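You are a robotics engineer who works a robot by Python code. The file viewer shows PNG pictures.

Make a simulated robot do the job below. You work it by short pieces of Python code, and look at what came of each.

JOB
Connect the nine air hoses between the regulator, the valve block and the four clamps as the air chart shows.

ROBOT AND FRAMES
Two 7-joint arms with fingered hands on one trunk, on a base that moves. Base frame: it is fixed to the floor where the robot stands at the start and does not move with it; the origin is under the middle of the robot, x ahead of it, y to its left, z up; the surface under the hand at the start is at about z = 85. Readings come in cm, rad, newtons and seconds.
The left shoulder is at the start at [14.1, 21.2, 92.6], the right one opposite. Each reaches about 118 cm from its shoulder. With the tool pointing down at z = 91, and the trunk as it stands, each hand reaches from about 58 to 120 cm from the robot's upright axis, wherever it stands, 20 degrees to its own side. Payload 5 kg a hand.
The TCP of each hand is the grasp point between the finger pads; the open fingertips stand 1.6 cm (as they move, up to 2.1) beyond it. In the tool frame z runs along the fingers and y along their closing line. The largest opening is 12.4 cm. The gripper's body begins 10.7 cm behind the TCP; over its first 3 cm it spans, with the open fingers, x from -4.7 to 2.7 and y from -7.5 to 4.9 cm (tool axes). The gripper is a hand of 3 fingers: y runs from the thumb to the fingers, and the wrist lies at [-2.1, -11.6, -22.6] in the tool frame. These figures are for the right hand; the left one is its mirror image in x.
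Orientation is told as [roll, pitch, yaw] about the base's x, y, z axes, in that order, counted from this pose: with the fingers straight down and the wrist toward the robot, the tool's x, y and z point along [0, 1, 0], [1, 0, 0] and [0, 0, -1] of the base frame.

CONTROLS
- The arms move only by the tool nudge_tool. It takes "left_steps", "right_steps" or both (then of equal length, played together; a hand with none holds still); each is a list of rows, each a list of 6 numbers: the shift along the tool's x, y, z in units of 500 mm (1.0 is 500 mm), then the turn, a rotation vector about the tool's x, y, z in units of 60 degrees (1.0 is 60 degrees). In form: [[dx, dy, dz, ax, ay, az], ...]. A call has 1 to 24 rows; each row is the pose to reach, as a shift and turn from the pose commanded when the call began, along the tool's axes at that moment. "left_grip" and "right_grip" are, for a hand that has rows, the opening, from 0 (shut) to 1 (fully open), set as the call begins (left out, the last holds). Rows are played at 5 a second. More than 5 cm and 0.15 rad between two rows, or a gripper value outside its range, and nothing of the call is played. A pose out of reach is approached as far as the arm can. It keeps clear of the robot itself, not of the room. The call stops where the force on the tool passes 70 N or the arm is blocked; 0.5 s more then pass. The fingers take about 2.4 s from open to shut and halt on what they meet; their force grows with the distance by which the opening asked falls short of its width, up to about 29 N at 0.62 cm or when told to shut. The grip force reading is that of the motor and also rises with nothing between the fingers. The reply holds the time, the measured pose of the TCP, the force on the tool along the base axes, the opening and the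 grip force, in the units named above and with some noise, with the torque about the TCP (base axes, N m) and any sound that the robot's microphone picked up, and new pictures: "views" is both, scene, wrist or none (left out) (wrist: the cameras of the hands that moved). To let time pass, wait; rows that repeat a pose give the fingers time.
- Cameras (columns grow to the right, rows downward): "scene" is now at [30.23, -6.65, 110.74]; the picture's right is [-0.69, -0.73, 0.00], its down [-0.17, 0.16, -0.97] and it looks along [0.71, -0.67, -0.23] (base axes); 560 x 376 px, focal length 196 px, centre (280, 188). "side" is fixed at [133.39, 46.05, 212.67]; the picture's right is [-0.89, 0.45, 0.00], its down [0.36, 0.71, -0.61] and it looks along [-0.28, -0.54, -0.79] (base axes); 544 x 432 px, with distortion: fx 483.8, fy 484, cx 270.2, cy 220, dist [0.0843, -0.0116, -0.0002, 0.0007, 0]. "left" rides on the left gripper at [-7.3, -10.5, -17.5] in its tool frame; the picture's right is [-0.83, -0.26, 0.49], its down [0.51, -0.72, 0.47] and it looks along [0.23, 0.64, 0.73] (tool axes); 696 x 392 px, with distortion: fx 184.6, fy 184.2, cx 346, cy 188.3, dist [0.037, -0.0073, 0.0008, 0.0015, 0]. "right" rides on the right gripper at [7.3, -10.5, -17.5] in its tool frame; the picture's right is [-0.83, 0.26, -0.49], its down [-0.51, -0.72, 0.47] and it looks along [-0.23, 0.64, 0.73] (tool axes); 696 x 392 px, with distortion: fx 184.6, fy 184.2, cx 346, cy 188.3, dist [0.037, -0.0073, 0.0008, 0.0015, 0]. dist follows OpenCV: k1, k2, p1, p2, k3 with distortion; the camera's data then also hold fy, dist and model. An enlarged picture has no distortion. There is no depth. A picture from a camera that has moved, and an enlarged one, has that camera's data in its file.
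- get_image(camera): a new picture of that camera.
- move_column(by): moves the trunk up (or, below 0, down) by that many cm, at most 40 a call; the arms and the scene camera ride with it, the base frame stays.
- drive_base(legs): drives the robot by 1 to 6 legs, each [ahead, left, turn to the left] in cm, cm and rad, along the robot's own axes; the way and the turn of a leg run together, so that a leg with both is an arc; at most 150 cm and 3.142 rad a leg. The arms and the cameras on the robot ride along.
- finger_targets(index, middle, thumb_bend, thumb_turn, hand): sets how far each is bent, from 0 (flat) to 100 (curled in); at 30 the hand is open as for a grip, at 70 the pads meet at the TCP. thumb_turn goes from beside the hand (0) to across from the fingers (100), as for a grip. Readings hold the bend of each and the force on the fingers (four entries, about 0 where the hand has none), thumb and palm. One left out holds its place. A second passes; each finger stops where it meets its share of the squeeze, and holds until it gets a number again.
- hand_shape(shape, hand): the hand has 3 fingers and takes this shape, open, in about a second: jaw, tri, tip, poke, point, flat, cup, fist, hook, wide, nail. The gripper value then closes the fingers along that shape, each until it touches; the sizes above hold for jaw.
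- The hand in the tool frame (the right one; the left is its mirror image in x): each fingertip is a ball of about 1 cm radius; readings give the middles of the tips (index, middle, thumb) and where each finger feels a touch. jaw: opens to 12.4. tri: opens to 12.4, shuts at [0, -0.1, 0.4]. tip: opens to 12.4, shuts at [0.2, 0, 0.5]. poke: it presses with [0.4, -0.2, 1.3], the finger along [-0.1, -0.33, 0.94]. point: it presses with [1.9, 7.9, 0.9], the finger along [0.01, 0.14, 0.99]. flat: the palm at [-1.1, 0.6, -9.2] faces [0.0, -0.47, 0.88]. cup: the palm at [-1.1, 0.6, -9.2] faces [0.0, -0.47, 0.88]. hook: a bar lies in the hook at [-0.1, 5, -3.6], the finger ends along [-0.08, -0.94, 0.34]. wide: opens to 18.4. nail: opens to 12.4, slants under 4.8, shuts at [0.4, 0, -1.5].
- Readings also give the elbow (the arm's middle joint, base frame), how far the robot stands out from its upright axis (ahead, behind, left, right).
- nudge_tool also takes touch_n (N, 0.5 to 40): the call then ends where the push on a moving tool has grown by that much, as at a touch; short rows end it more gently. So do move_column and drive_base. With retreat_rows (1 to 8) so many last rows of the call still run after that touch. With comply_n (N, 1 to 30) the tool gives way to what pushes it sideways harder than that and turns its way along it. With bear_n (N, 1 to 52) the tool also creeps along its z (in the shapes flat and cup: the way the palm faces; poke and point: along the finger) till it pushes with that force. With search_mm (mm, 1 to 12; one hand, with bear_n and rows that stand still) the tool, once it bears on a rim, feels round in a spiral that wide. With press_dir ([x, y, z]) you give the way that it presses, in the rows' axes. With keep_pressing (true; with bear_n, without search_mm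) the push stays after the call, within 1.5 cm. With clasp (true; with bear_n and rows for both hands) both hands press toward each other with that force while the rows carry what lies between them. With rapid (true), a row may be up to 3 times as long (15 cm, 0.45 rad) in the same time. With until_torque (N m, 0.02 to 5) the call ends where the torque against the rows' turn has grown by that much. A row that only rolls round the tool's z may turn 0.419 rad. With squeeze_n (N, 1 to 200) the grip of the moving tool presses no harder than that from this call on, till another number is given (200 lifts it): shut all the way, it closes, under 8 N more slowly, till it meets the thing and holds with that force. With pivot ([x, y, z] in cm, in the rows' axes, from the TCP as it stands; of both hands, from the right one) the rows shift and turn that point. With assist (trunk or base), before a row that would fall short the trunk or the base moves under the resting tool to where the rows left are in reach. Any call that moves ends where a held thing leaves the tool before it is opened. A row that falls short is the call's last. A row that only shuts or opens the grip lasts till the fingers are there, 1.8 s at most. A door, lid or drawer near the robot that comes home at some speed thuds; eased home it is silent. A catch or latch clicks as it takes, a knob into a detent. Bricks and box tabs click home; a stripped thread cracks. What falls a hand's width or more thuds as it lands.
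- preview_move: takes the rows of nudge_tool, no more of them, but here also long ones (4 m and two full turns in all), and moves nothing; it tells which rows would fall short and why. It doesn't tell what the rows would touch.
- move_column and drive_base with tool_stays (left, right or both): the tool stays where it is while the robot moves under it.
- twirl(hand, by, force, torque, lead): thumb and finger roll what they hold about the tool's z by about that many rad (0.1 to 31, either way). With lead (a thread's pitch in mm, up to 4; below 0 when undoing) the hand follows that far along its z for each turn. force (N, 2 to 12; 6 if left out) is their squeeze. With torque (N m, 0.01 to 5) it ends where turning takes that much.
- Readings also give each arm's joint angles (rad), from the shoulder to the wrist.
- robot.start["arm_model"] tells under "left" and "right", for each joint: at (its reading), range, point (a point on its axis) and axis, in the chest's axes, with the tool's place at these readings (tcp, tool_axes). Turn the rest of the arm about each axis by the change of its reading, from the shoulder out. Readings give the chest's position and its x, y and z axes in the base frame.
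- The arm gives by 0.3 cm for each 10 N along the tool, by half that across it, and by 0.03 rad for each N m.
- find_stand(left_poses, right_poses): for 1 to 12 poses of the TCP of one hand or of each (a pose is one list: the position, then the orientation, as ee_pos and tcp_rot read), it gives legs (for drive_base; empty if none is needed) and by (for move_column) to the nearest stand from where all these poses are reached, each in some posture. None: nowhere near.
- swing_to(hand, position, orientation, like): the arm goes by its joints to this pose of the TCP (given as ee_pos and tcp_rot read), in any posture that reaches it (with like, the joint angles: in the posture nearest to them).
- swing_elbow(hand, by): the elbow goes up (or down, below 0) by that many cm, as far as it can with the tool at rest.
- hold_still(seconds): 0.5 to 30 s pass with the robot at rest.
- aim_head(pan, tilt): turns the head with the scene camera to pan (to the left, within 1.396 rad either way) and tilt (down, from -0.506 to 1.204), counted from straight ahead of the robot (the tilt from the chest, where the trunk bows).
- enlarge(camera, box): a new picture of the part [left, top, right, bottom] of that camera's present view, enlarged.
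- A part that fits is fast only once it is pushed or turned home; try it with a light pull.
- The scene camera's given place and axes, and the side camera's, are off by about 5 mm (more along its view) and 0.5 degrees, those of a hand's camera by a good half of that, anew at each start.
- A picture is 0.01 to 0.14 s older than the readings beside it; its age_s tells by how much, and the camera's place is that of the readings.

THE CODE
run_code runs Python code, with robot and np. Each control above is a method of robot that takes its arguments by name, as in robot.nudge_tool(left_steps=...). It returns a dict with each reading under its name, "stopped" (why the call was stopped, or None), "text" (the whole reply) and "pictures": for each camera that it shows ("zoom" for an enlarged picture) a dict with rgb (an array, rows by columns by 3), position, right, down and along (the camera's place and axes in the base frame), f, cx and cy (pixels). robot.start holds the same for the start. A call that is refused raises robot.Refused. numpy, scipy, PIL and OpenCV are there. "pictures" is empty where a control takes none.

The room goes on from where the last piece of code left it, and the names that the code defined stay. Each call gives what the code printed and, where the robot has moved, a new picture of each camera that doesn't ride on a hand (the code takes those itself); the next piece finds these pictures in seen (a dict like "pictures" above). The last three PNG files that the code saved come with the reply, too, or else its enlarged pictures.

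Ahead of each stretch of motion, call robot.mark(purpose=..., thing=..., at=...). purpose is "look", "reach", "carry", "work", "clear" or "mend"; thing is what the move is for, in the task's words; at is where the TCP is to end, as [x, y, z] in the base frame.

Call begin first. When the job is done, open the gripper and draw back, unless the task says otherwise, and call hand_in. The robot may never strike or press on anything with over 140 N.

Request:
begin()

```text
The code runs in /workdir/runs/start0.
time: 0.0
left_ee_pos: [85.86, -0.3, 119.21]
left_tcp_rot: [0.001, 0.0, -0.001]
left_wrist_force: [0.3, 0.1, 0.0]
left_torque: [0.0, 0.02, 0.04]
left_finger_gap: 12.37
left_grip_force: 0.1
left_shape: jaw
left_bend: [30.0, 30.0, 30.0, 97.0]
left_finger forces: [0.1, 0.0, 0.0, 0.0, 0.0, 0.0]
left_fingertips: [[-0.88, 7.09, 0.42], [1.59, 7.08, 0.54], [-0.07, -7.27, 0.18]]
left_joint angles: [2.641, 0.18, -0.831, 1.194, 0.948, -2.011, 0.738]
left_elbow: [58.69, 27.01, 108.87]
right_ee_pos: [47.25, -54.19, 116.11]
right_tcp_rot: [-0.001, 0.001, 0.0]
right_wrist_force: [-0.5, 0.1, -1.2]
right_torque: [0.0, 0.02, 0.0]
right_finger_gap: 12.37
right_grip_force: 0.0
right_shape: jaw
right_bend: [30.0, 30.0, 30.0, 97.0]
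right_finger forces: [0.0, 0.0, 0.1, 0.0, 0.1, 0.0]
right_fingertips: [[0.92, 7.08, 0.47], [-1.61, 7.18, 0.52], [0.0, -7.25, 0.16]]
right_joint angles: [0.902, 1.689, 0.949, 1.829, 1.796, -1.958, 0.384]
right_elbow: [15.13, -68.0, 101.48]
trunk travel left (down, up): [-12.5, 43.8]
robot x, y, heading: [0.17, -0.4, -0.001]
stands out: [95.5, 30.6, 36.7, 76.1]
chest position: [12.64, -0.03, 94.0]
chest axes: [[0.7178, 0.0, -0.6962], [0.0, 1.0, 0.0], [0.6962, 0.0, 0.7178]]
head pan, tilt: [-0.757, 0.236]
at 0 s; pictures: scene, side
```

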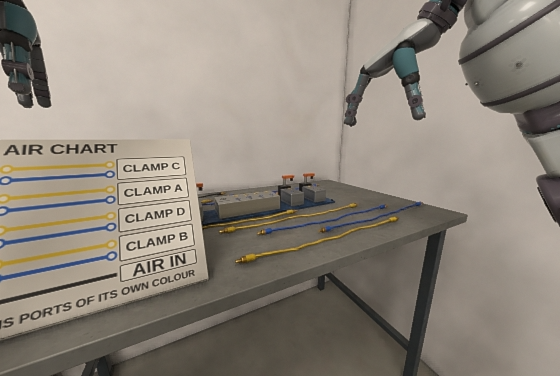

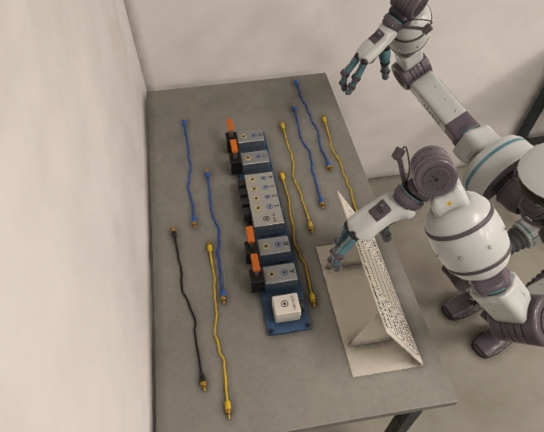

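```python
import json
print(robot.start.keys())
print(robot.start['arm_model'])
from PIL import Image
def save(pic,name,scale=1):
    im=Image.fromarray(np.asarray(pic['rgb']).astype(np.uint8))
    if scale!=1: im=im.resize((int(im.width*scale),int(im.height*scale)),Image.LANCZOS)
    im.save(name)
for k,p in robot.start['pictures'].items():
    print(k,{a:b for a,b in p.items() if a!='rgb'})
r=robot.enlarge(camera='side',box=[190,100,340,220]); z1=r['pictures']['zoom']; print({a:b for a,b in z1.items() if a!='rgb'}, z1['rgb'].shape); save(z1,'z1.png')
r=robot.enlarge(camera='side',box=[200,210,350,340]); z2=r['pictures']['zoom']; save(z2,'z2.png')
r=robot.enlarge(camera='scene',box=[0,120,230,350]); z3=r['pictures']['zoom']; save(z3,'z3.png')
print(r['text'])
```

```text
dict_keys(['stopped', 'text', 'time', 'left_ee_pos', 'left_tcp_rot', 'left_wrist_force', 'left_torque', 'left_finger_gap', 'left_grip_force', 'left_shape', 'left_bend', 'left_finger forces', 'left_fingertips', 'left_joint angles', 'left_elbow', 'right_ee_pos', 'right_tcp_rot', 'right_wrist_force', 'right_torque', 'right_finger_gap', 'right_grip_force', 'right_shape', 'right_bend', 'right_finger forces', 'right_fingertips', 'right_joint angles', 'right_elbow', 'trunk travel left (down, up)', 'robot x, y, heading', 'stands out', 'chest position', 'chest axes', 'head pan, tilt', 'pictures', 'arm_model'])
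{'left': {'at': [2.64051, 0.18029, -0.83008, 1.19293, 0.94789, -2.0101, 0.73758], 'range': [[-1.15192, 2.96706], [-0.40143, 2.56563], [-2.56563, 2.56563], [0.03491, 2.51327], [-2.86234, 2.86234], [-2.00713, 2.00713], [-3.00197, 3.00197]], 'point': [[2.0, 12.79, 0.0], [2.0, 21.17, 0.0], [8.78, 23.74, 12.38], [22.71, 27.14, 42.86], [20.51, 20.1, 55.44], [11.0, 1.82, 77.28], [16.43, 1.82, 76.43]], 'axis': [[0.0, -1.0, 0.0], [-0.8771, 0.0, 0.4803], [-0.4725, -0.1792, -0.8629], [0.7054, -0.6639, -0.2484], [0.3168, 0.6087, -0.7274], [-0.1035, -0.7402, -0.6644], [-0.988, -0.0003, 0.1542]], 'slides': [False, False, False, False, False, False, False], 'tcp': [35.01, -0.31, 69.16], 'tool_axes': [[-0.0003, 1.0, -0.0001], [0.7178, 0.0003, 0.6963], [0.6963, 0.0001, -0.7178]]}, 'right': {'at': [0.90268, 1.68896, 0.94911, 1.82998, 1.79525, -1.95739, 0.38415], 'range': [[-1.15192, 2.96706], [-0.40143, 2.56563], [-2.56563, 2.56563], [0.03491, 2.51327], [-2.86234, 2.86234], [-2.00713, 2.00713], [-3.00197, 3.00197]], 'point': [[2.0, -12.8, 0.0], [2.0, -21.17, 0.0], [0.67, -35.43, 1.05], [-3.4, -68.34, 6.93], [-7.37, -66.79, 20.87], [-14.58, -56.37, 48.1], [-9.14, -56.37, 47.25]], 'axis': [[0.0, -1.0, 0.0], [-0.6195, 0.0, -0.785], [-0.0925, -0.993, 0.073], [-0.9576, 0.0686, -0.2798], [-0.24, 0.3471, 0.9066], [0.0579, -0.9271, 0.3702], [0.988, 0.0, -0.1544]], 'slides': [False, False, False, False, False, False, False], 'tcp': [9.43, -54.23, 39.97], 'tool_axes': [[0.0, 1.0, 0.0001], [0.7179, -0.0001, 0.6962], [0.6962, 0.0001, -0.7179]]}}
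scene {'position': array([ 30.23,  -6.65, 110.74]), 'right': array([-0.6875, -0.7262,  0.    ]), 'down': array([-0.1697,  0.1606, -0.9723]), 'along': array([ 0.7061, -0.6685, -0.2336]), 'f': 195.6, 'cx': 280.0, 'cy': 188.0, 'age_s': 0.031}
right {'position': array([ 36.77, -46.99, 133.62]), 'right': array([ 0.2608, -0.8306,  0.4921]), 'down': array([-0.7223, -0.506 , -0.4714]), 'along': array([ 0.6405, -0.2325, -0.7319]), 'f': 184.6, 'cx': 346.0, 'cy': 188.3, 'fy': 184.2, 'dist': array([ 0.037 , -0.0073,  0.0008,  0.0015,  0.    ]), 'model': 'radial', 'age_s': 0.038}
left {'position': array([ 75.64,  -7.59, 136.71]), 'right': array([-0.2623, -0.8302, -0.4917]), 'down': array([-0.7222,  0.5069, -0.4707]), 'along': array([ 0.6401,  0.2317, -0.7325]), 'f': 184.6, 'cx': 346.0, 'cy': 188.3, 'fy': 184.2, 'dist': array([ 0.037 , -0.0073,  0.0008,  0.0015,  0.    ]), 'model': 'radial', 'age_s': 0.038}
side {'position': array([133.39,  46.05, 212.67]), 'right': array([-0.8911,  0.4538,  0.    ]), 'down': array([ 0.36  ,  0.7069, -0.6088]), 'along': array([-0.2763, -0.5425, -0.7933]), 'f': 483.8, 'cx': 270.2, 'cy': 220.0, 'fy': 484.0, 'dist': array([ 0.0843, -0.0116, -0.0002,  0.0007,  0.    ]), 'model': 'radial', 'age_s': 0.054}
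{'position': array([133.39,  46.05, 212.67]), 'right': array([-0.8911,  0.4538,  0.    ]), 'down': array([ 0.36  ,  0.7069, -0.6088]), 'along': array([-0.2763, -0.5425, -0.7933]), 'f': 1758.6, 'cx': 290.9, 'cy': 434.3, 'age_s': 0.054} (435, 544, 3)
1.63 times; it has an f, cx and cy of its own
at 0 s; pictures: z1.png, z2.png, z3.png
```

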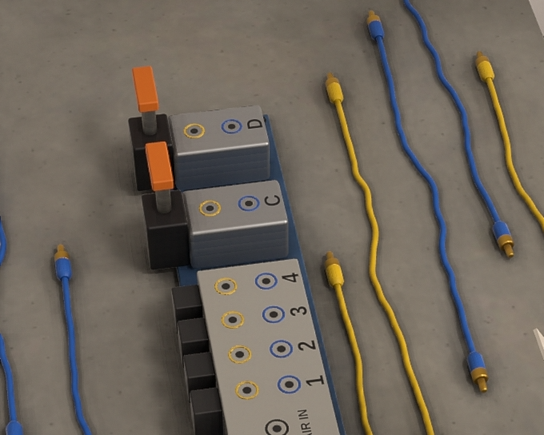

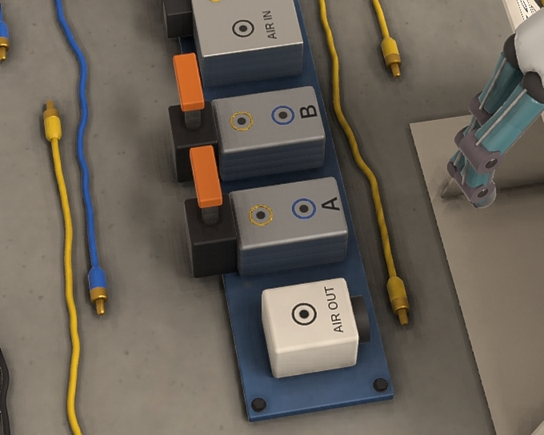

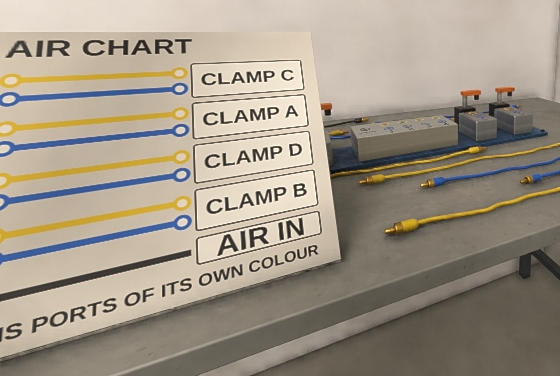

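```python
robot.mark(purpose='look',thing='air chart',at=[85.86,-0.3,119.21])
r=robot.aim_head(pan=0.0,tilt=0.3)
print(r['text'])
s=r['pictures']['scene']; save(s,'s.png',2)
L=robot.get_image(camera='left')['pictures']['left']; save(L,'l.png',2)
R=robot.get_image(camera='right')['pictures']['right']; save(R,'r.png',2)
```

```text
time: 1.5
left_ee_pos: [85.86, -0.3, 119.21]
left_tcp_rot: [0.001, 0.0, -0.001]
left_wrist_force: [-0.2, 0.3, -0.2]
left_torque: [-0.01, 0.0, 0.04]
left_finger_gap: 12.37
left_grip_force: 0.0
left_shape: jaw
left_bend: [30.0, 30.0, 30.0, 97.0]
left_finger forces: [0.1, 0.0, 0.0, 0.0, 0.0, 0.0]
left_fingertips: [[-0.88, 7.09, 0.42], [1.59, 7.08, 0.54], [-0.07, -7.27, 0.18]]
left_joint angles: [2.641, 0.18, -0.831, 1.194, 0.948, -2.011, 0.738]
left_elbow: [58.69, 27.01, 108.87]
right_ee_pos: [47.25, -54.19, 116.11]
right_tcp_rot: [-0.001, 0.001, 0.0]
right_wrist_force: [-0.3, 0.2, 0.1]
right_torque: [-0.01, 0.02, -0.04]
right_finger_gap: 12.38
right_grip_force: 0.1
right_shape: jaw
right_bend: [30.0, 30.0, 30.0, 97.0]
right_finger forces: [0.0, 0.0, 0.0, 0.0, 0.0, 0.1]
right_fingertips: [[0.92, 7.08, 0.47], [-1.61, 7.18, 0.52], [0.0, -7.25, 0.16]]
right_joint angles: [0.902, 1.689, 0.949, 1.829, 1.796, -1.958, 0.384]
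right_elbow: [15.13, -68.0, 101.48]
trunk travel left (down, up): [-12.5, 43.8]
robot x, y, heading: [0.17, -0.4, -0.001]
stands out: [95.5, 30.6, 36.7, 76.1]
chest position: [12.64, -0.03, 94.0]
chest axes: [[0.7178, 0.0, -0.6962], [0.0, 1.0, 0.0], [0.6962, 0.0, 0.7178]]
head pan, tilt: [0.0, 0.3]
at 2 s; pictures: scene, side, s.png, l.png, r.png
```

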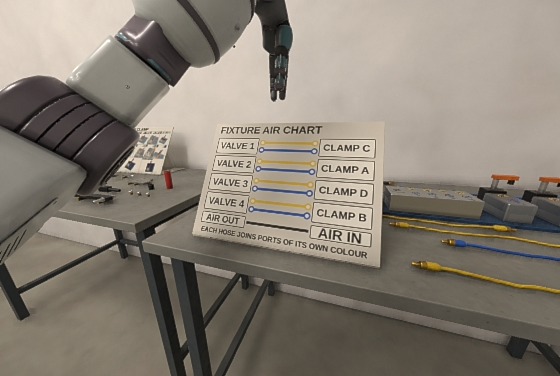

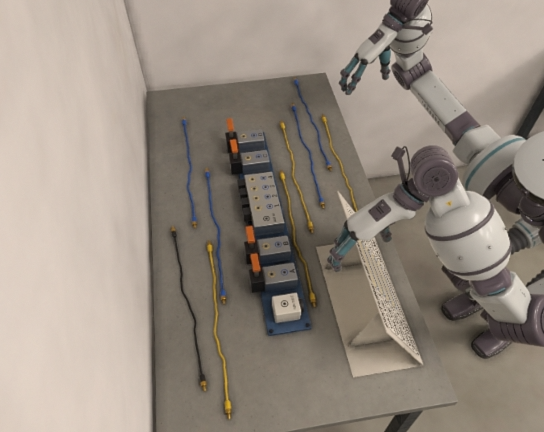

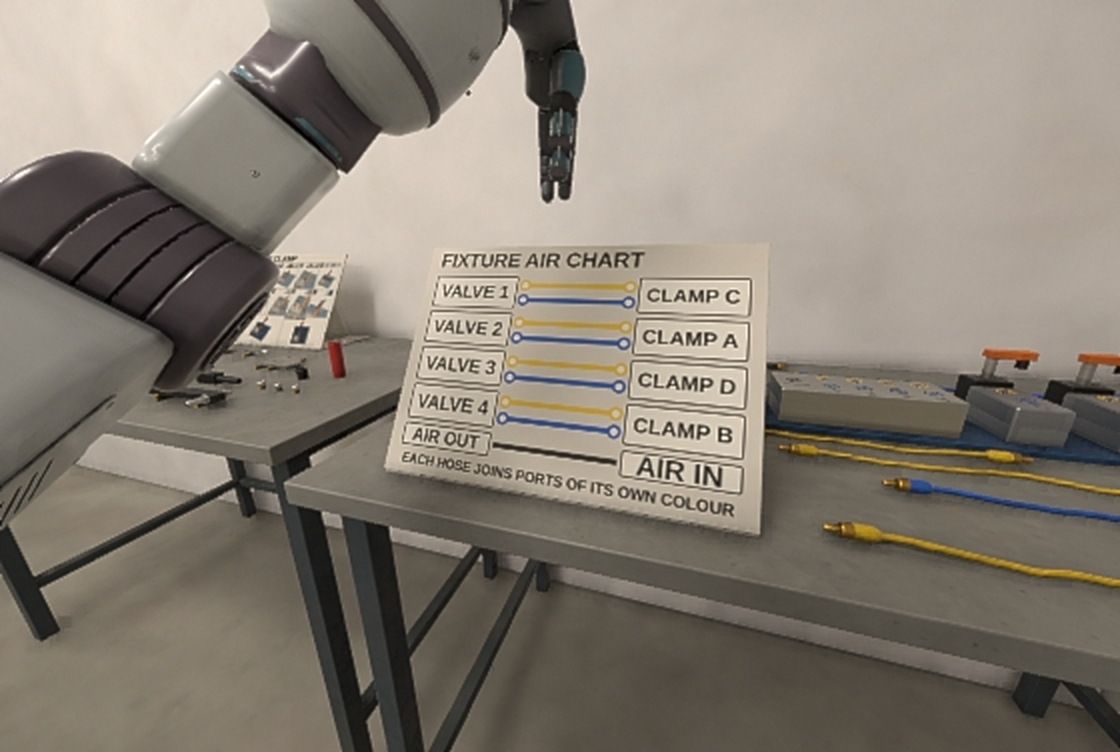

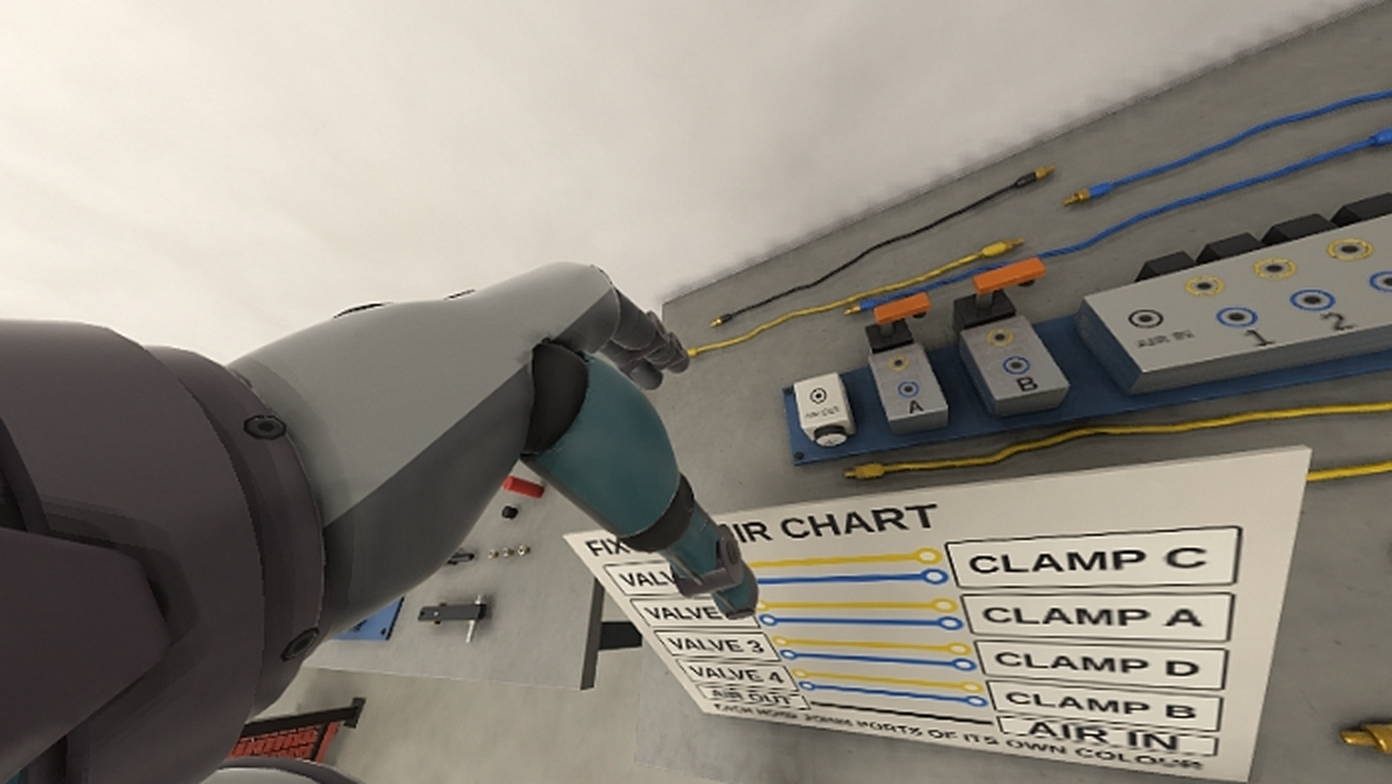

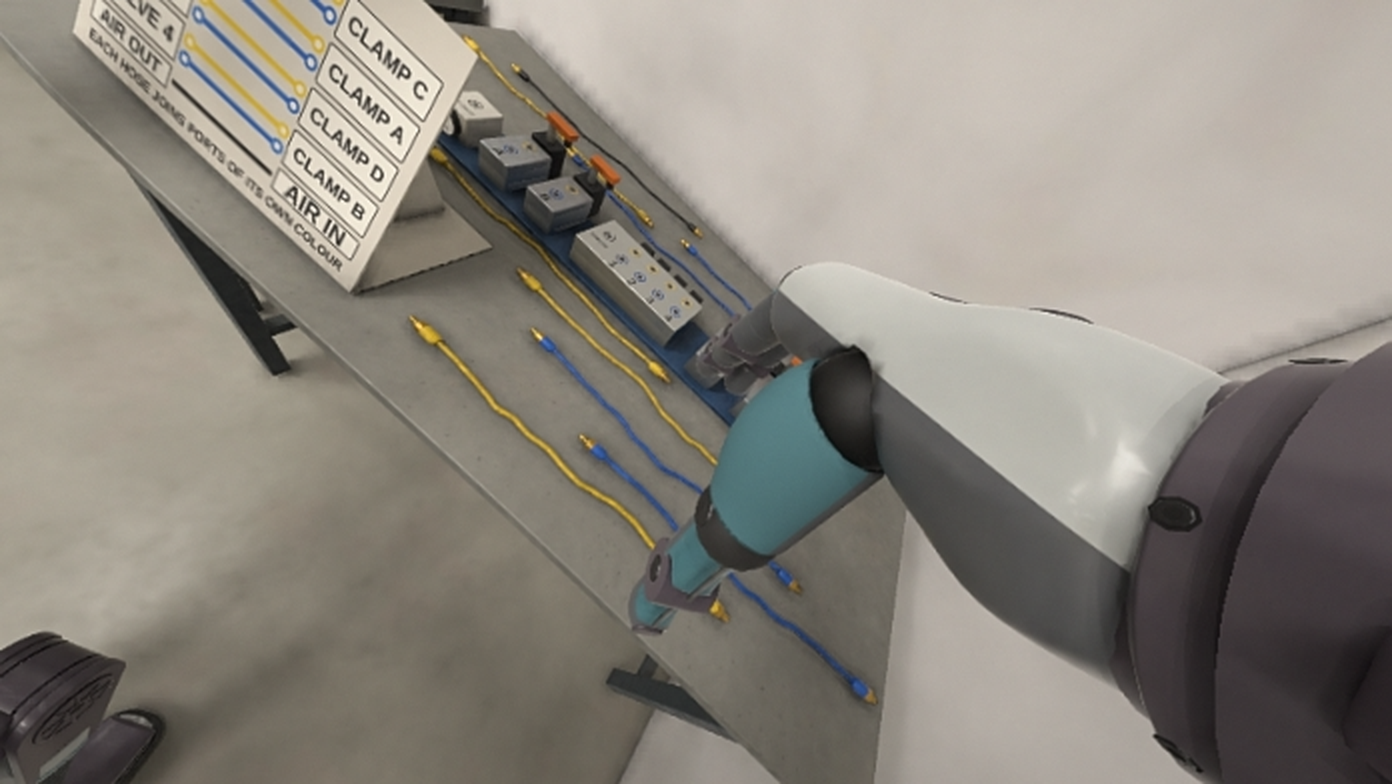

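```python
import cv2
from scipy.spatial.transform import Rotation as Rot
np.set_printoptions(precision=2,suppress=True,linewidth=160)
def camK(p):
    return np.array([[p['f'],0,p['cx']],[0,p.get('fy',p['f']),p['cy']],[0,0,1.]]), np.array(p.get('dist',np.zeros(5)),float)
def camR(p):
    M=np.array([p['right'],p['down'],p['along']],float)
    u,_,vt=np.linalg.svd(M); return u@vt
def ray(p,uv):
    K,d=camK(p)
    xy=cv2.undistortPoints(np.array([[uv]],float),K,d)[0,0]
    v=camR(p).T@np.array([xy[0],xy[1],1.]); return np.array(p['position'],float),v/np.linalg.norm(v)
def proj(p,X):
    K,d=camK(p); X=np.atleast_2d(np.array(X,float))
    Xc=(X-p['position'])@camR(p).T
    uv,_=cv2.projectPoints(Xc,np.zeros(3),np.zeros(3),K,d); return uv[:,0]
def onz(p,uv,z):
    o,v=ray(p,uv); return o+v*(z-o[2])/v[2]
def tri(obs):
    A=np.zeros((3,3));b=np.zeros(3);rs=[]
    for p,uv in obs:
        o,v=ray(p,uv); P=np.eye(3)-np.outer(v,v); A+=P;b+=P@o;rs.append((o,P))
    X=np.linalg.solve(A,b); return X,[float(np.linalg.norm(P@(X-o))) for o,P in rs]
def zoom(cam,box,name=None,scale=1):
    z=robot.enlarge(camera=cam,box=[int(round(b)) for b in box])['pictures']['zoom']
    if name: save(z,name,scale)
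    return z
S0=robot.get_image(camera='side')['pictures']['side']
za=zoom('side',[220,110,311,182],'za.png',2)
zb=zoom('side',[220,165,311,237],'zb.png',2)
zc=zoom('side',[230,228,341,316],'zc.png',2)
```

```text
at 2 s; pictures: za.png, zb.png, zc.png
```

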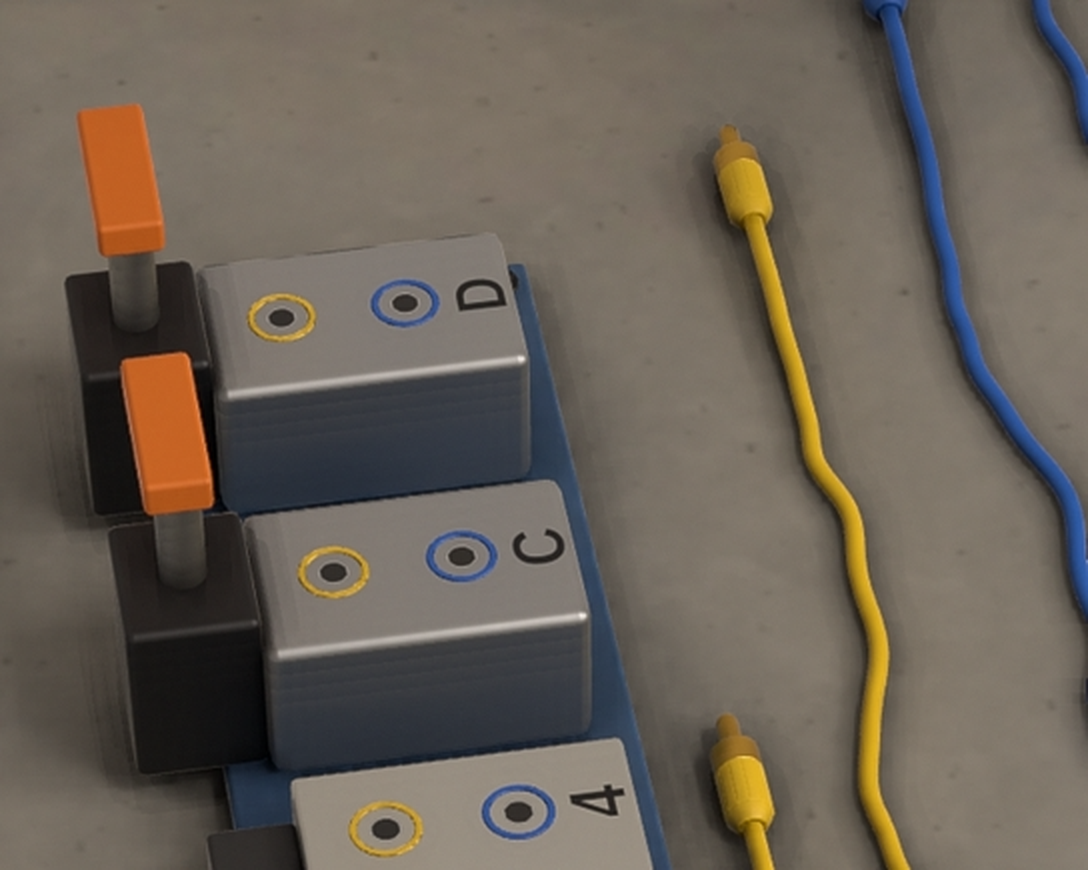

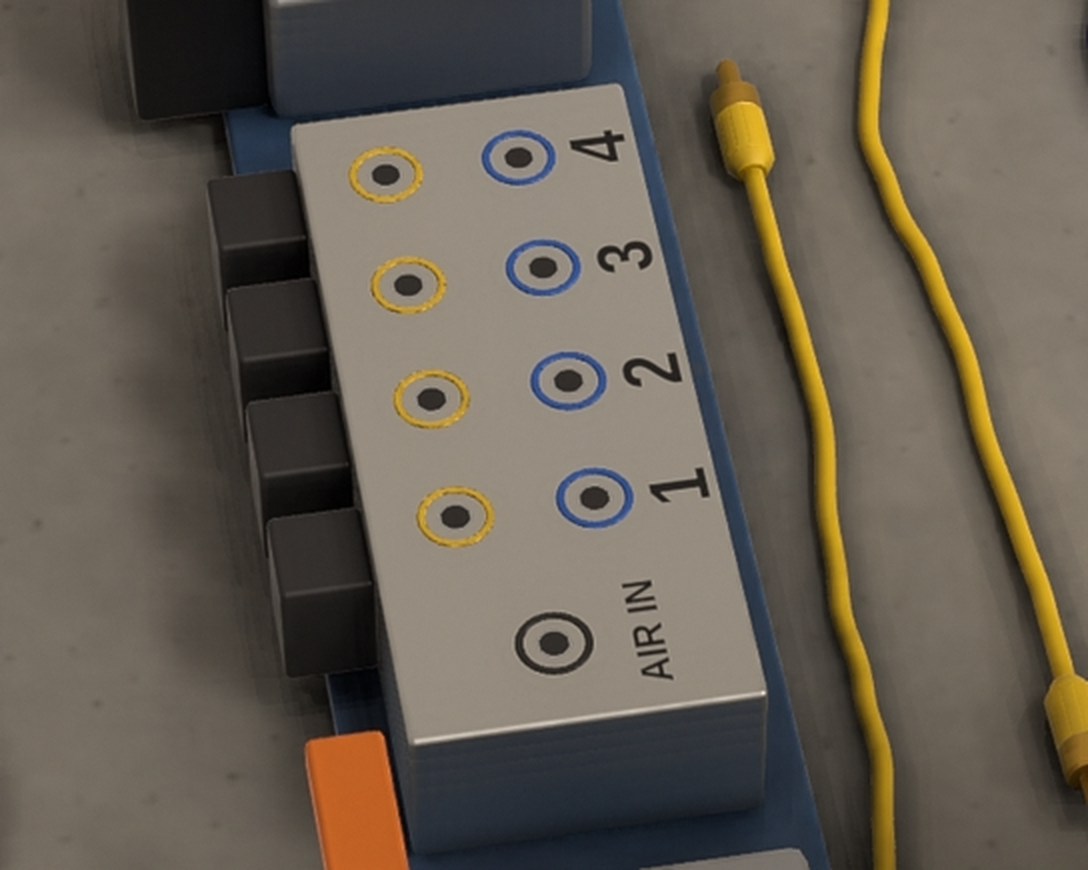

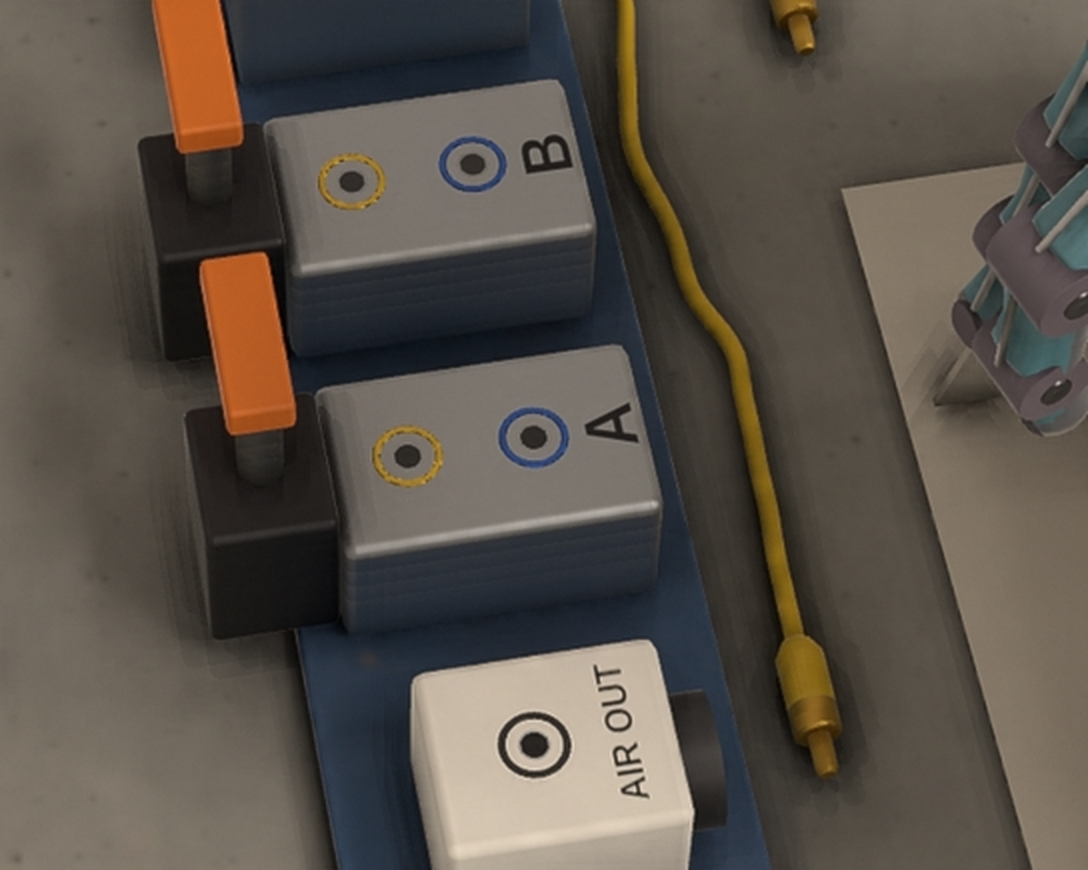

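```python
la=zoom('left',[385,125,555,235],'la.png',2)
lb=zoom('left',[540,95,696,200],'lb.png',2)
ra=zoom('right',[210,30,380,190],'ra.png',2)
print(la['rgb'].shape,lb['rgb'].shape,ra['rgb'].shape)
```

```text
(390, 696, 3) (390, 696, 3) (390, 696, 3)
at 2 s; pictures: la.png, lb.png, ra.png
```

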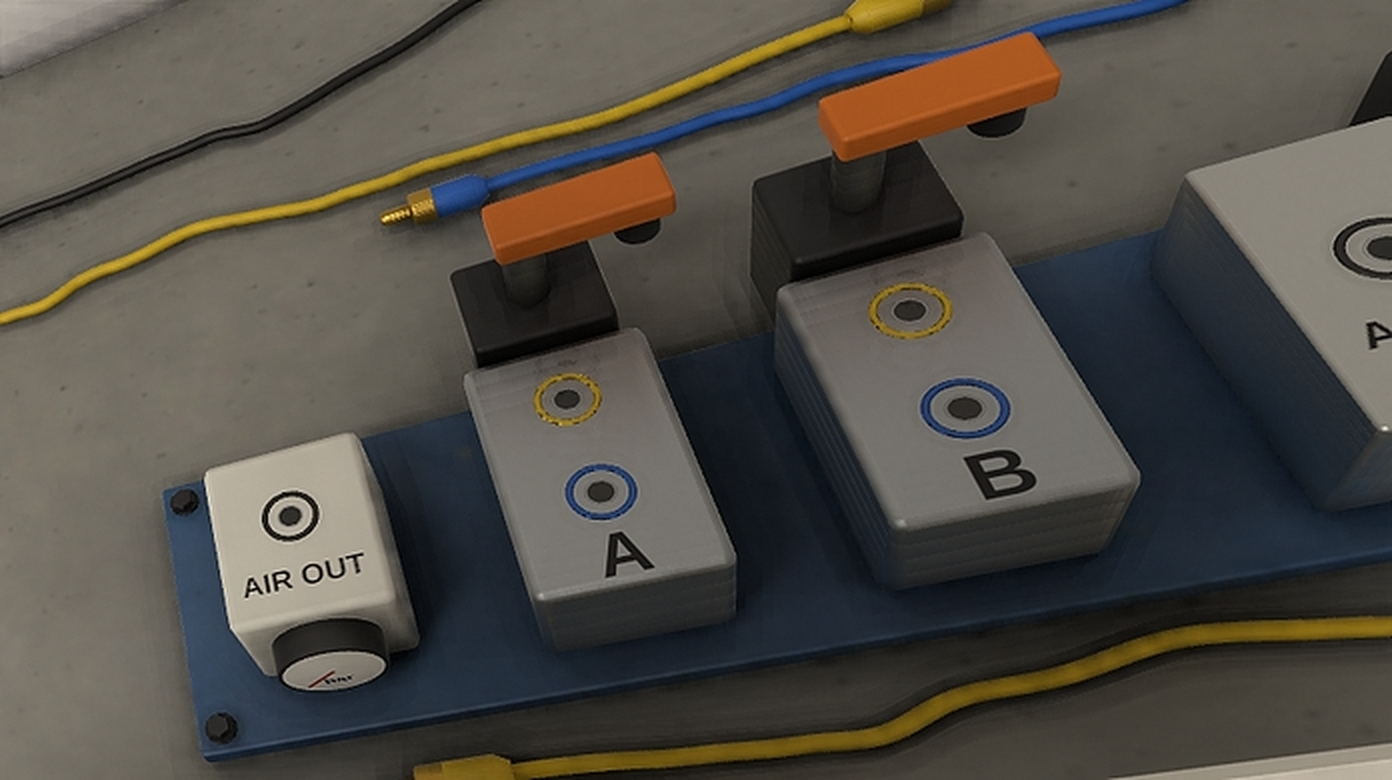

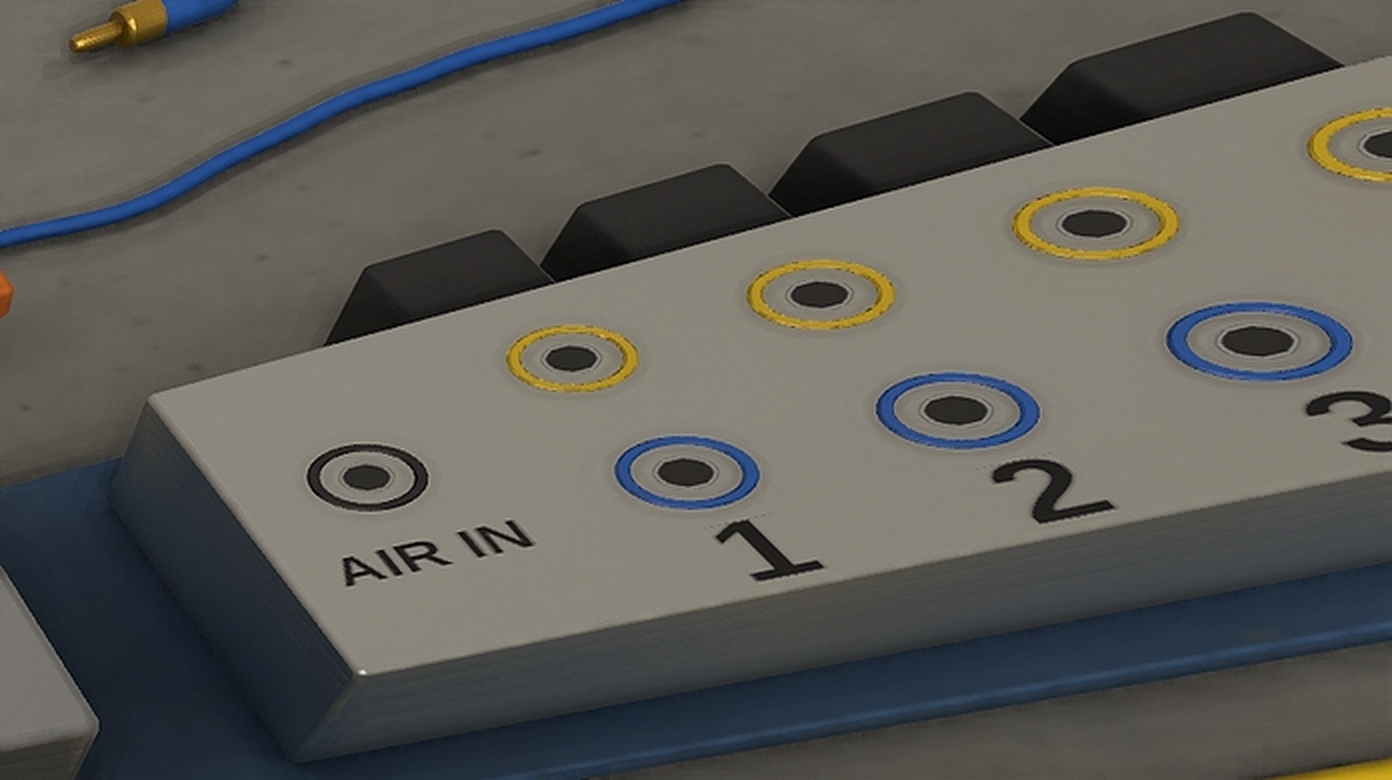

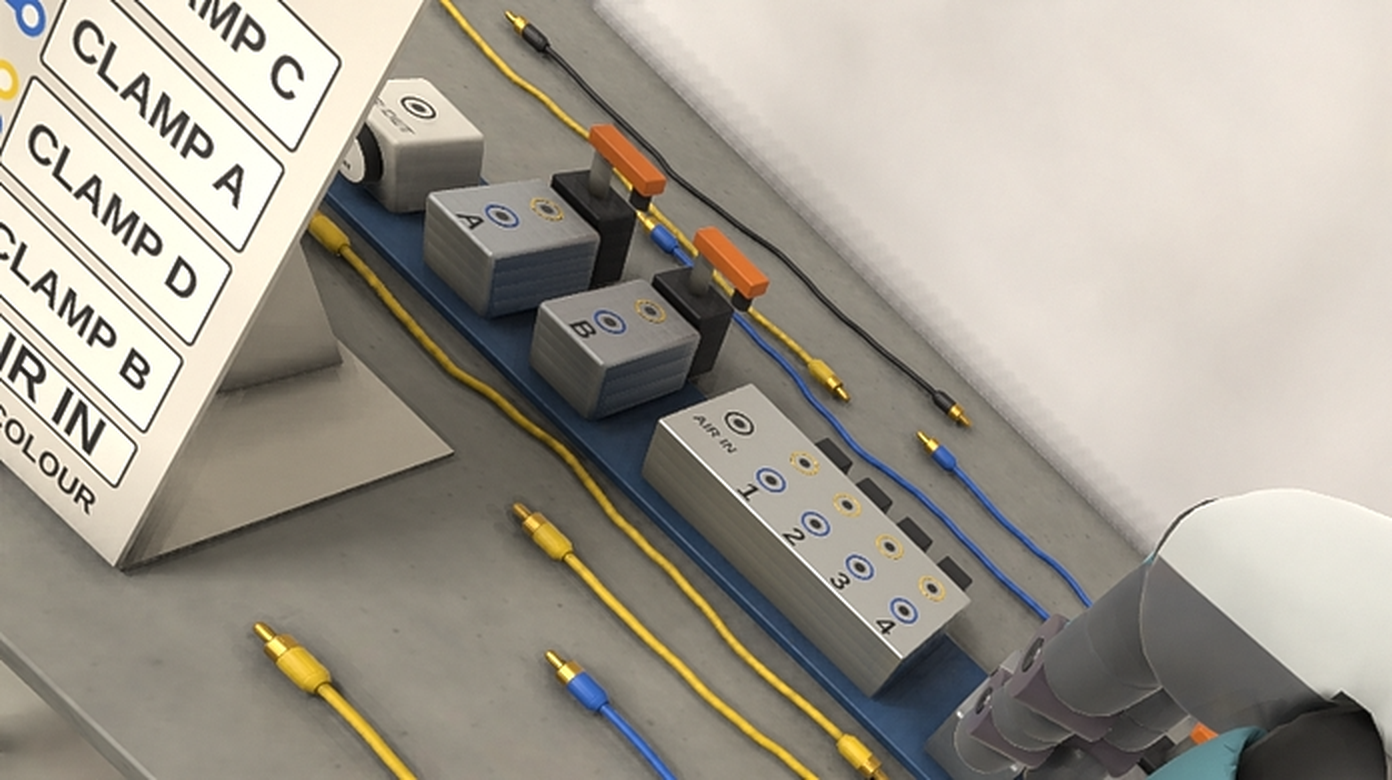

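```python
def refine(p,uv,r=5,dbg=False):
    # dark blob centre near uv (pixel-index coordinates)
    g=np.asarray(p['rgb']).astype(float).mean(2)
    u,v=uv
    for _ in range(3):
        x0,y0=int(round(u)),int(round(v))
        ys,xs=np.mgrid[y0-r-1:y0+r+2,x0-r-1:x0+r+2]
        ok=(ys>=0)&(ys<g.shape[0])&(xs>=0)&(xs<g.shape[1])
        ys=ys[ok];xs=xs[ok]
        m=np.hypot(xs-u,ys-v)<=r
        vals=g[ys[m],xs[m]]
        lo,hi=np.percentile(vals,5),np.percentile(vals,85)
        w=np.clip((lo+0.7*(hi-lo)-vals),0,0.6*(hi-lo))
        u,v=(w*xs[m]).sum()/w.sum(),(w*ys[m]).sum()/w.sum()
    return np.array([u+0.5,v+0.5])
O={}
def add(name,p,uv2,r=None):
    uv=np.array(uv2)/2-0.5
    O.setdefault(name,[]).append((p,refine(p,uv,r) if r else uv+0.5))
for n,uv in dict(Dy=(281,317),Db=(405,302),Cy=(333,572),Cb=(461,556)).items(): add(n,za,uv,10)
for n,uv in {'4y':(385,175),'4b':(518,157),'3y':(408,285),'3b':(543,267),'2y':(431,399),'2b':(568,381),'1y':(455,517),'1b':(594,498),'IN':(554,643)}.items(): add(n,zb,uv,10)
for n,uv in dict(By=(352,181),Bb=(472,164),Ay=(407,456),Ab=(533,437),OUT=(534,744)).items(): add(n,zc,uv,9)
for n,uv in dict(By=(909,310),Bb=(965,408),Ay=(567,399),Ab=(601,491),OUT=(290,516)).items(): add(n,la,uv,8)
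for n,uv in {'3y':(1096,223),'3b':(1259,341),'2y':(820,294),'2b':(957,410),'1y':(571,358),'1b':(687,472),'IN':(367,477)}.items(): add(n,lb,uv)
for n,uv in {'OUT':(418,107),'Ab':(502,216),'Ay':(547,209),'Bb':(609,322),'By':(650,311),'IN':(739,423),'1b':(771,480),'1y':(805,463),'2b':(815,524),'2y':(847,504),'3b':(860,567),'3y':(889,546),'4b':(904,611),'4y':(932,588)}.items(): add(n,ra,uv)
for n,o in O.items():
    if len(o)>1:
        X,e=tri(o); print(n,X,np.round(e,2), [tri([o[i],o[j]])[0] for i in range(len(o)) for j in range(i)])
    else: print(n,onz(*o[0],91))
ha=zoom('side',[270,70,380,158],'ha.png',2)
hb=zoom('side',[270,155,380,243],'hb.png',2)
hc=zoom('side',[150,110,260,198],'hc.png',2)
```

```text
Dy [ 82.23 -75.81  91.  ]
Db [ 78.58 -74.71  91.  ]
Cy [ 85.48 -65.27  91.  ]
Cb [ 81.84 -64.15  91.  ]
4y [ 88.52 -55.12  91.05] [0.19 0.19] [array([ 88.52, -55.12,  91.05])]
4b [ 84.86 -54.01  91.01] [0.21 0.21] [array([ 84.86, -54.01,  91.01])]
3y [ 89.75 -51.02  91.1 ] [0.23 0.02 0.23] [array([ 89.78, -51.31,  90.94]), array([ 89.76, -51.02,  91.09]), array([ 89.65, -50.89,  91.12])]
3b [ 86.11 -49.92  91.08] [0.23 0.01 0.21] [array([ 86.13, -50.19,  90.92]), array([ 86.11, -49.93,  91.08]), array([ 86.04, -49.8 ,  91.07])]
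2y [ 91.   -46.97  91.14] [0.23 0.01 0.22] [array([ 91.04, -47.21,  91.01]), array([ 91.01, -46.97,  91.14]), array([ 90.92, -46.85,  91.15])]
2b [ 87.35 -45.87  91.08] [0.25 0.02 0.26] [array([ 87.4 , -46.09,  90.99]), array([ 87.34, -45.87,  91.08]), array([ 87.28, -45.74,  91.06])]
1y [ 92.25 -42.97  91.12] [0.22 0.03 0.21] [array([ 92.3 , -43.12,  91.07]), array([ 92.24, -42.98,  91.13]), array([ 92.2 , -42.86,  91.09])]
1b [ 88.6  -41.82  91.13] [0.25 0.02 0.25] [array([ 88.65, -42.02,  91.05]), array([ 88.59, -41.82,  91.14]), array([ 88.53, -41.69,  91.11])]
IN [ 91.81 -37.85  91.17] [0.26 0.02 0.26] [array([ 91.87, -38.02,  91.12]), array([ 91.79, -37.85,  91.17]), array([ 91.74, -37.73,  91.15])]
By [ 96.7  -28.44  91.21] [0.25 0.04 0.27] [array([ 96.78, -28.56,  91.22]), array([ 96.67, -28.45,  91.2 ]), array([ 96.63, -28.33,  91.19])]
Bb [ 93.05 -27.29  91.21] [0.28 0.06 0.32] [array([ 93.15, -27.41,  91.26]), array([ 93.01, -27.3 ,  91.2 ]), array([ 92.99, -27.16,  91.17])]
Ay [ 99.65 -18.88  91.27] [0.24 0.04 0.27] [array([ 99.73, -18.98,  91.29]), array([ 99.62, -18.88,  91.25]), array([ 99.56, -18.78,  91.26])]
Ab [ 96.01 -17.74  91.27] [0.25 0.06 0.29] [array([ 96.1 , -17.84,  91.33]), array([ 95.96, -17.75,  91.24]), array([ 95.95, -17.63,  91.23])]
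OUT [100.76  -8.76  91.32] [0.23 0.08 0.31] [array([100.86,  -8.87,  91.34]), array([100.74,  -8.73,  91.3 ]), array([100.64,  -8.68,  91.36])]
at 2 s; pictures: ha.png, hb.png, hc.png
```

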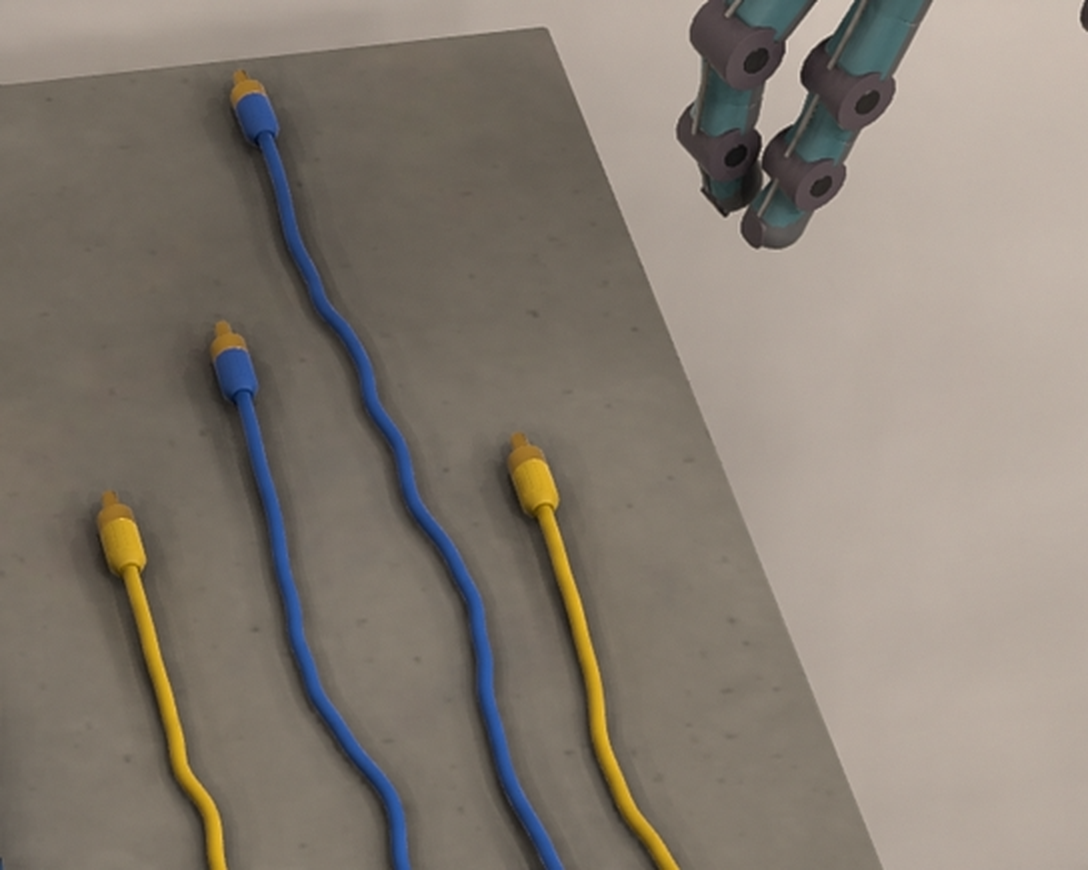

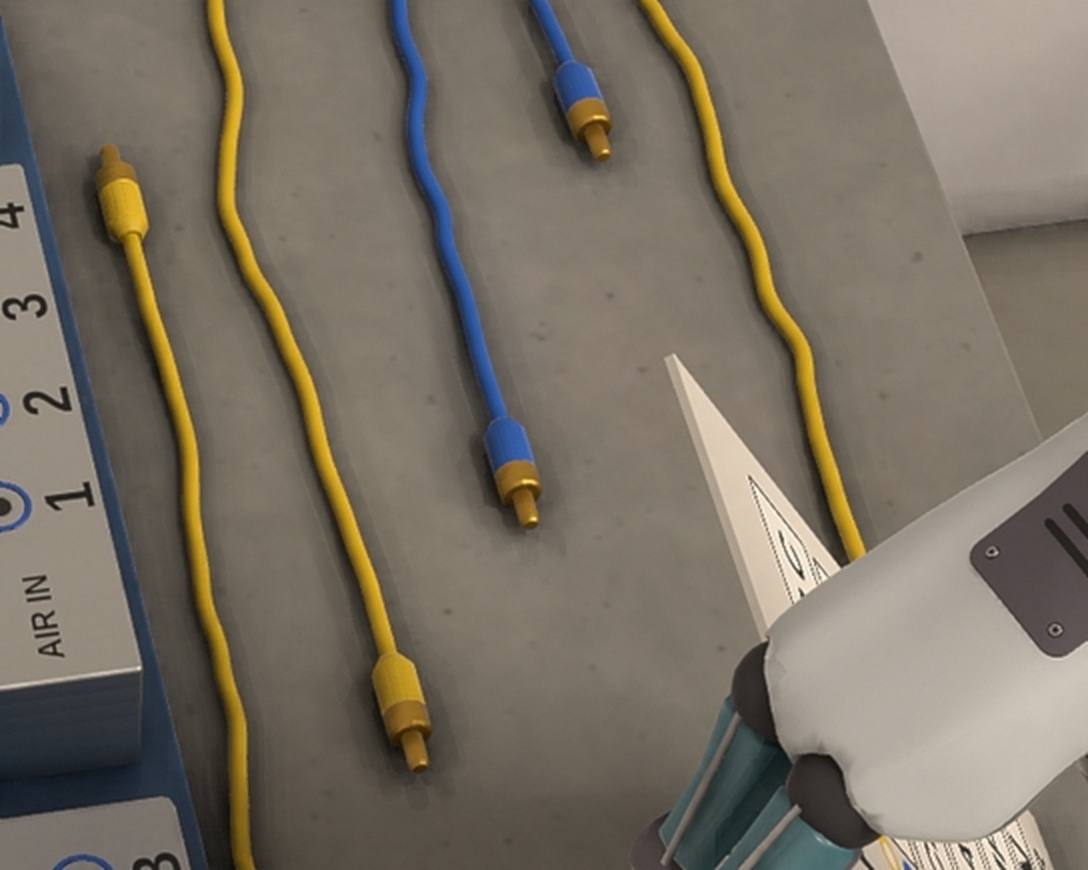

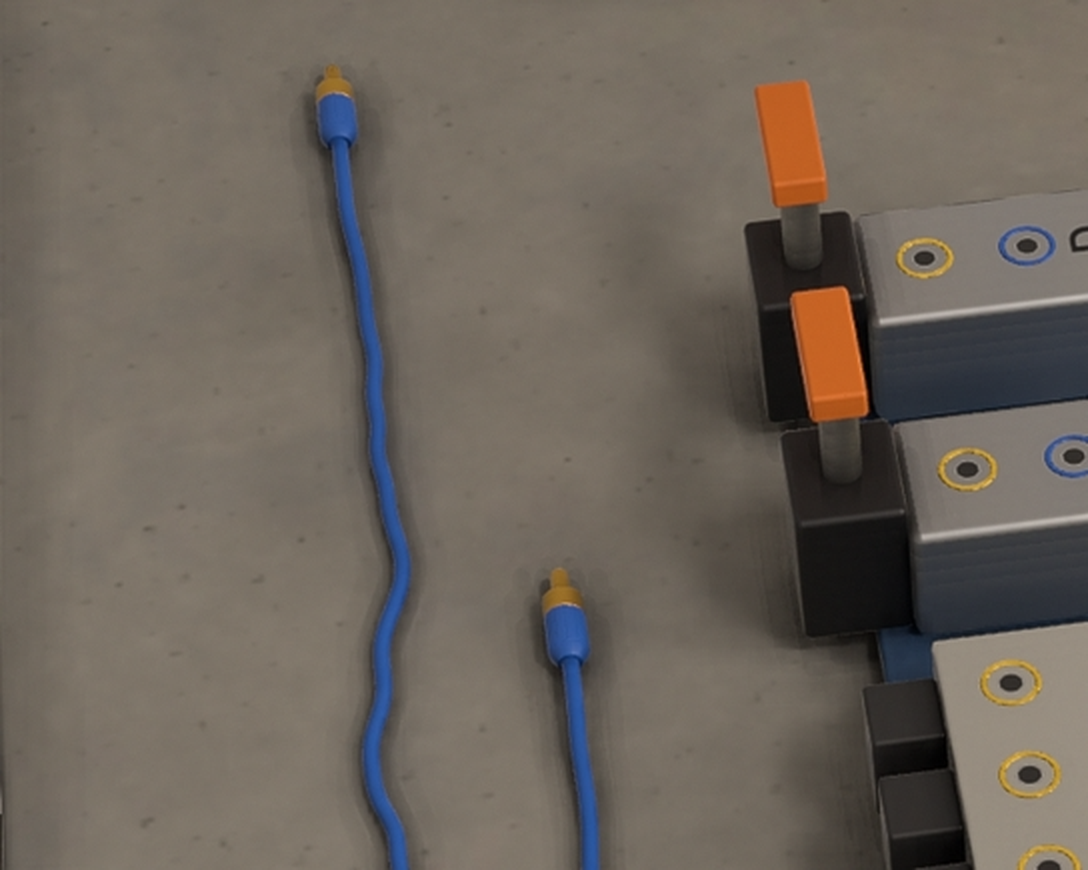

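```python
hd=zoom('side',[150,210,280,314],'hd.png',2)
he=zoom('side',[165,340,280,432],'he.png',2)
# top-down map in board coordinates
P4=tri(O['4y'])[0]; PB=tri(O['Ay'])[0]
d=PB-P4; print(np.degrees(np.arctan2(d[1],d[0])))
def topdown(p,z,x0,x1,y0,y1,res=0.12):
    xs=np.arange(x1,x0,-res); ys=np.arange(y1,y0,-res)
    X,Y=np.meshgrid(xs,ys,indexing='ij')
    pts=np.stack([X.ravel(),Y.ravel(),np.full(X.size,z)],1)
    K,dd=camK(p); Xc=(pts-p['position'])@camR(p).T
    x=Xc[:,0]/Xc[:,2];y=Xc[:,1]/Xc[:,2];r2=x*x+y*y
    k=1+dd[0]*r2+dd[1]*r2*r2
    u=K[0,0]*(x*k+2*dd[2]*x*y+dd[3]*(r2+2*x*x))+K[0,2]; v=K[1,1]*(y*k+dd[2]*(r2+2*y*y)+2*dd[3]*x*y)+K[1,2]
    im=cv2.remap(np.asarray(p['rgb']).astype(np.uint8),(u-0.5).reshape(X.shape).astype(np.float32),(v-0.5).reshape(X.shape).astype(np.float32),cv2.INTER_CUBIC)
    im=np.ascontiguousarray(im)
    for xx in range(int(np.ceil(x0/10))*10,int(x1)+1,10):
        r=int((x1-xx)/res); cv2.line(im,(0,r),(im.shape[1],r),(255,255,255),1); cv2.putText(im,str(xx),(2,r-2),0,0.5,(255,0,0),1)
    for yy in range(int(np.ceil(y0/10))*10,int(y1)+1,10):
        c=int((y1-yy)/res); cv2.line(im,(c,0),(c,im.shape[0]),(255,255,255),1); cv2.putText(im,str(yy),(c+2,14),0,0.5,(255,0,0),1)
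    return im
Image.fromarray(topdown(S0,85.5,30,150,-125,35)).save('td.png')
```

```text
72.93610527732072
at 2 s; pictures: hd.png, he.png, td.png
```

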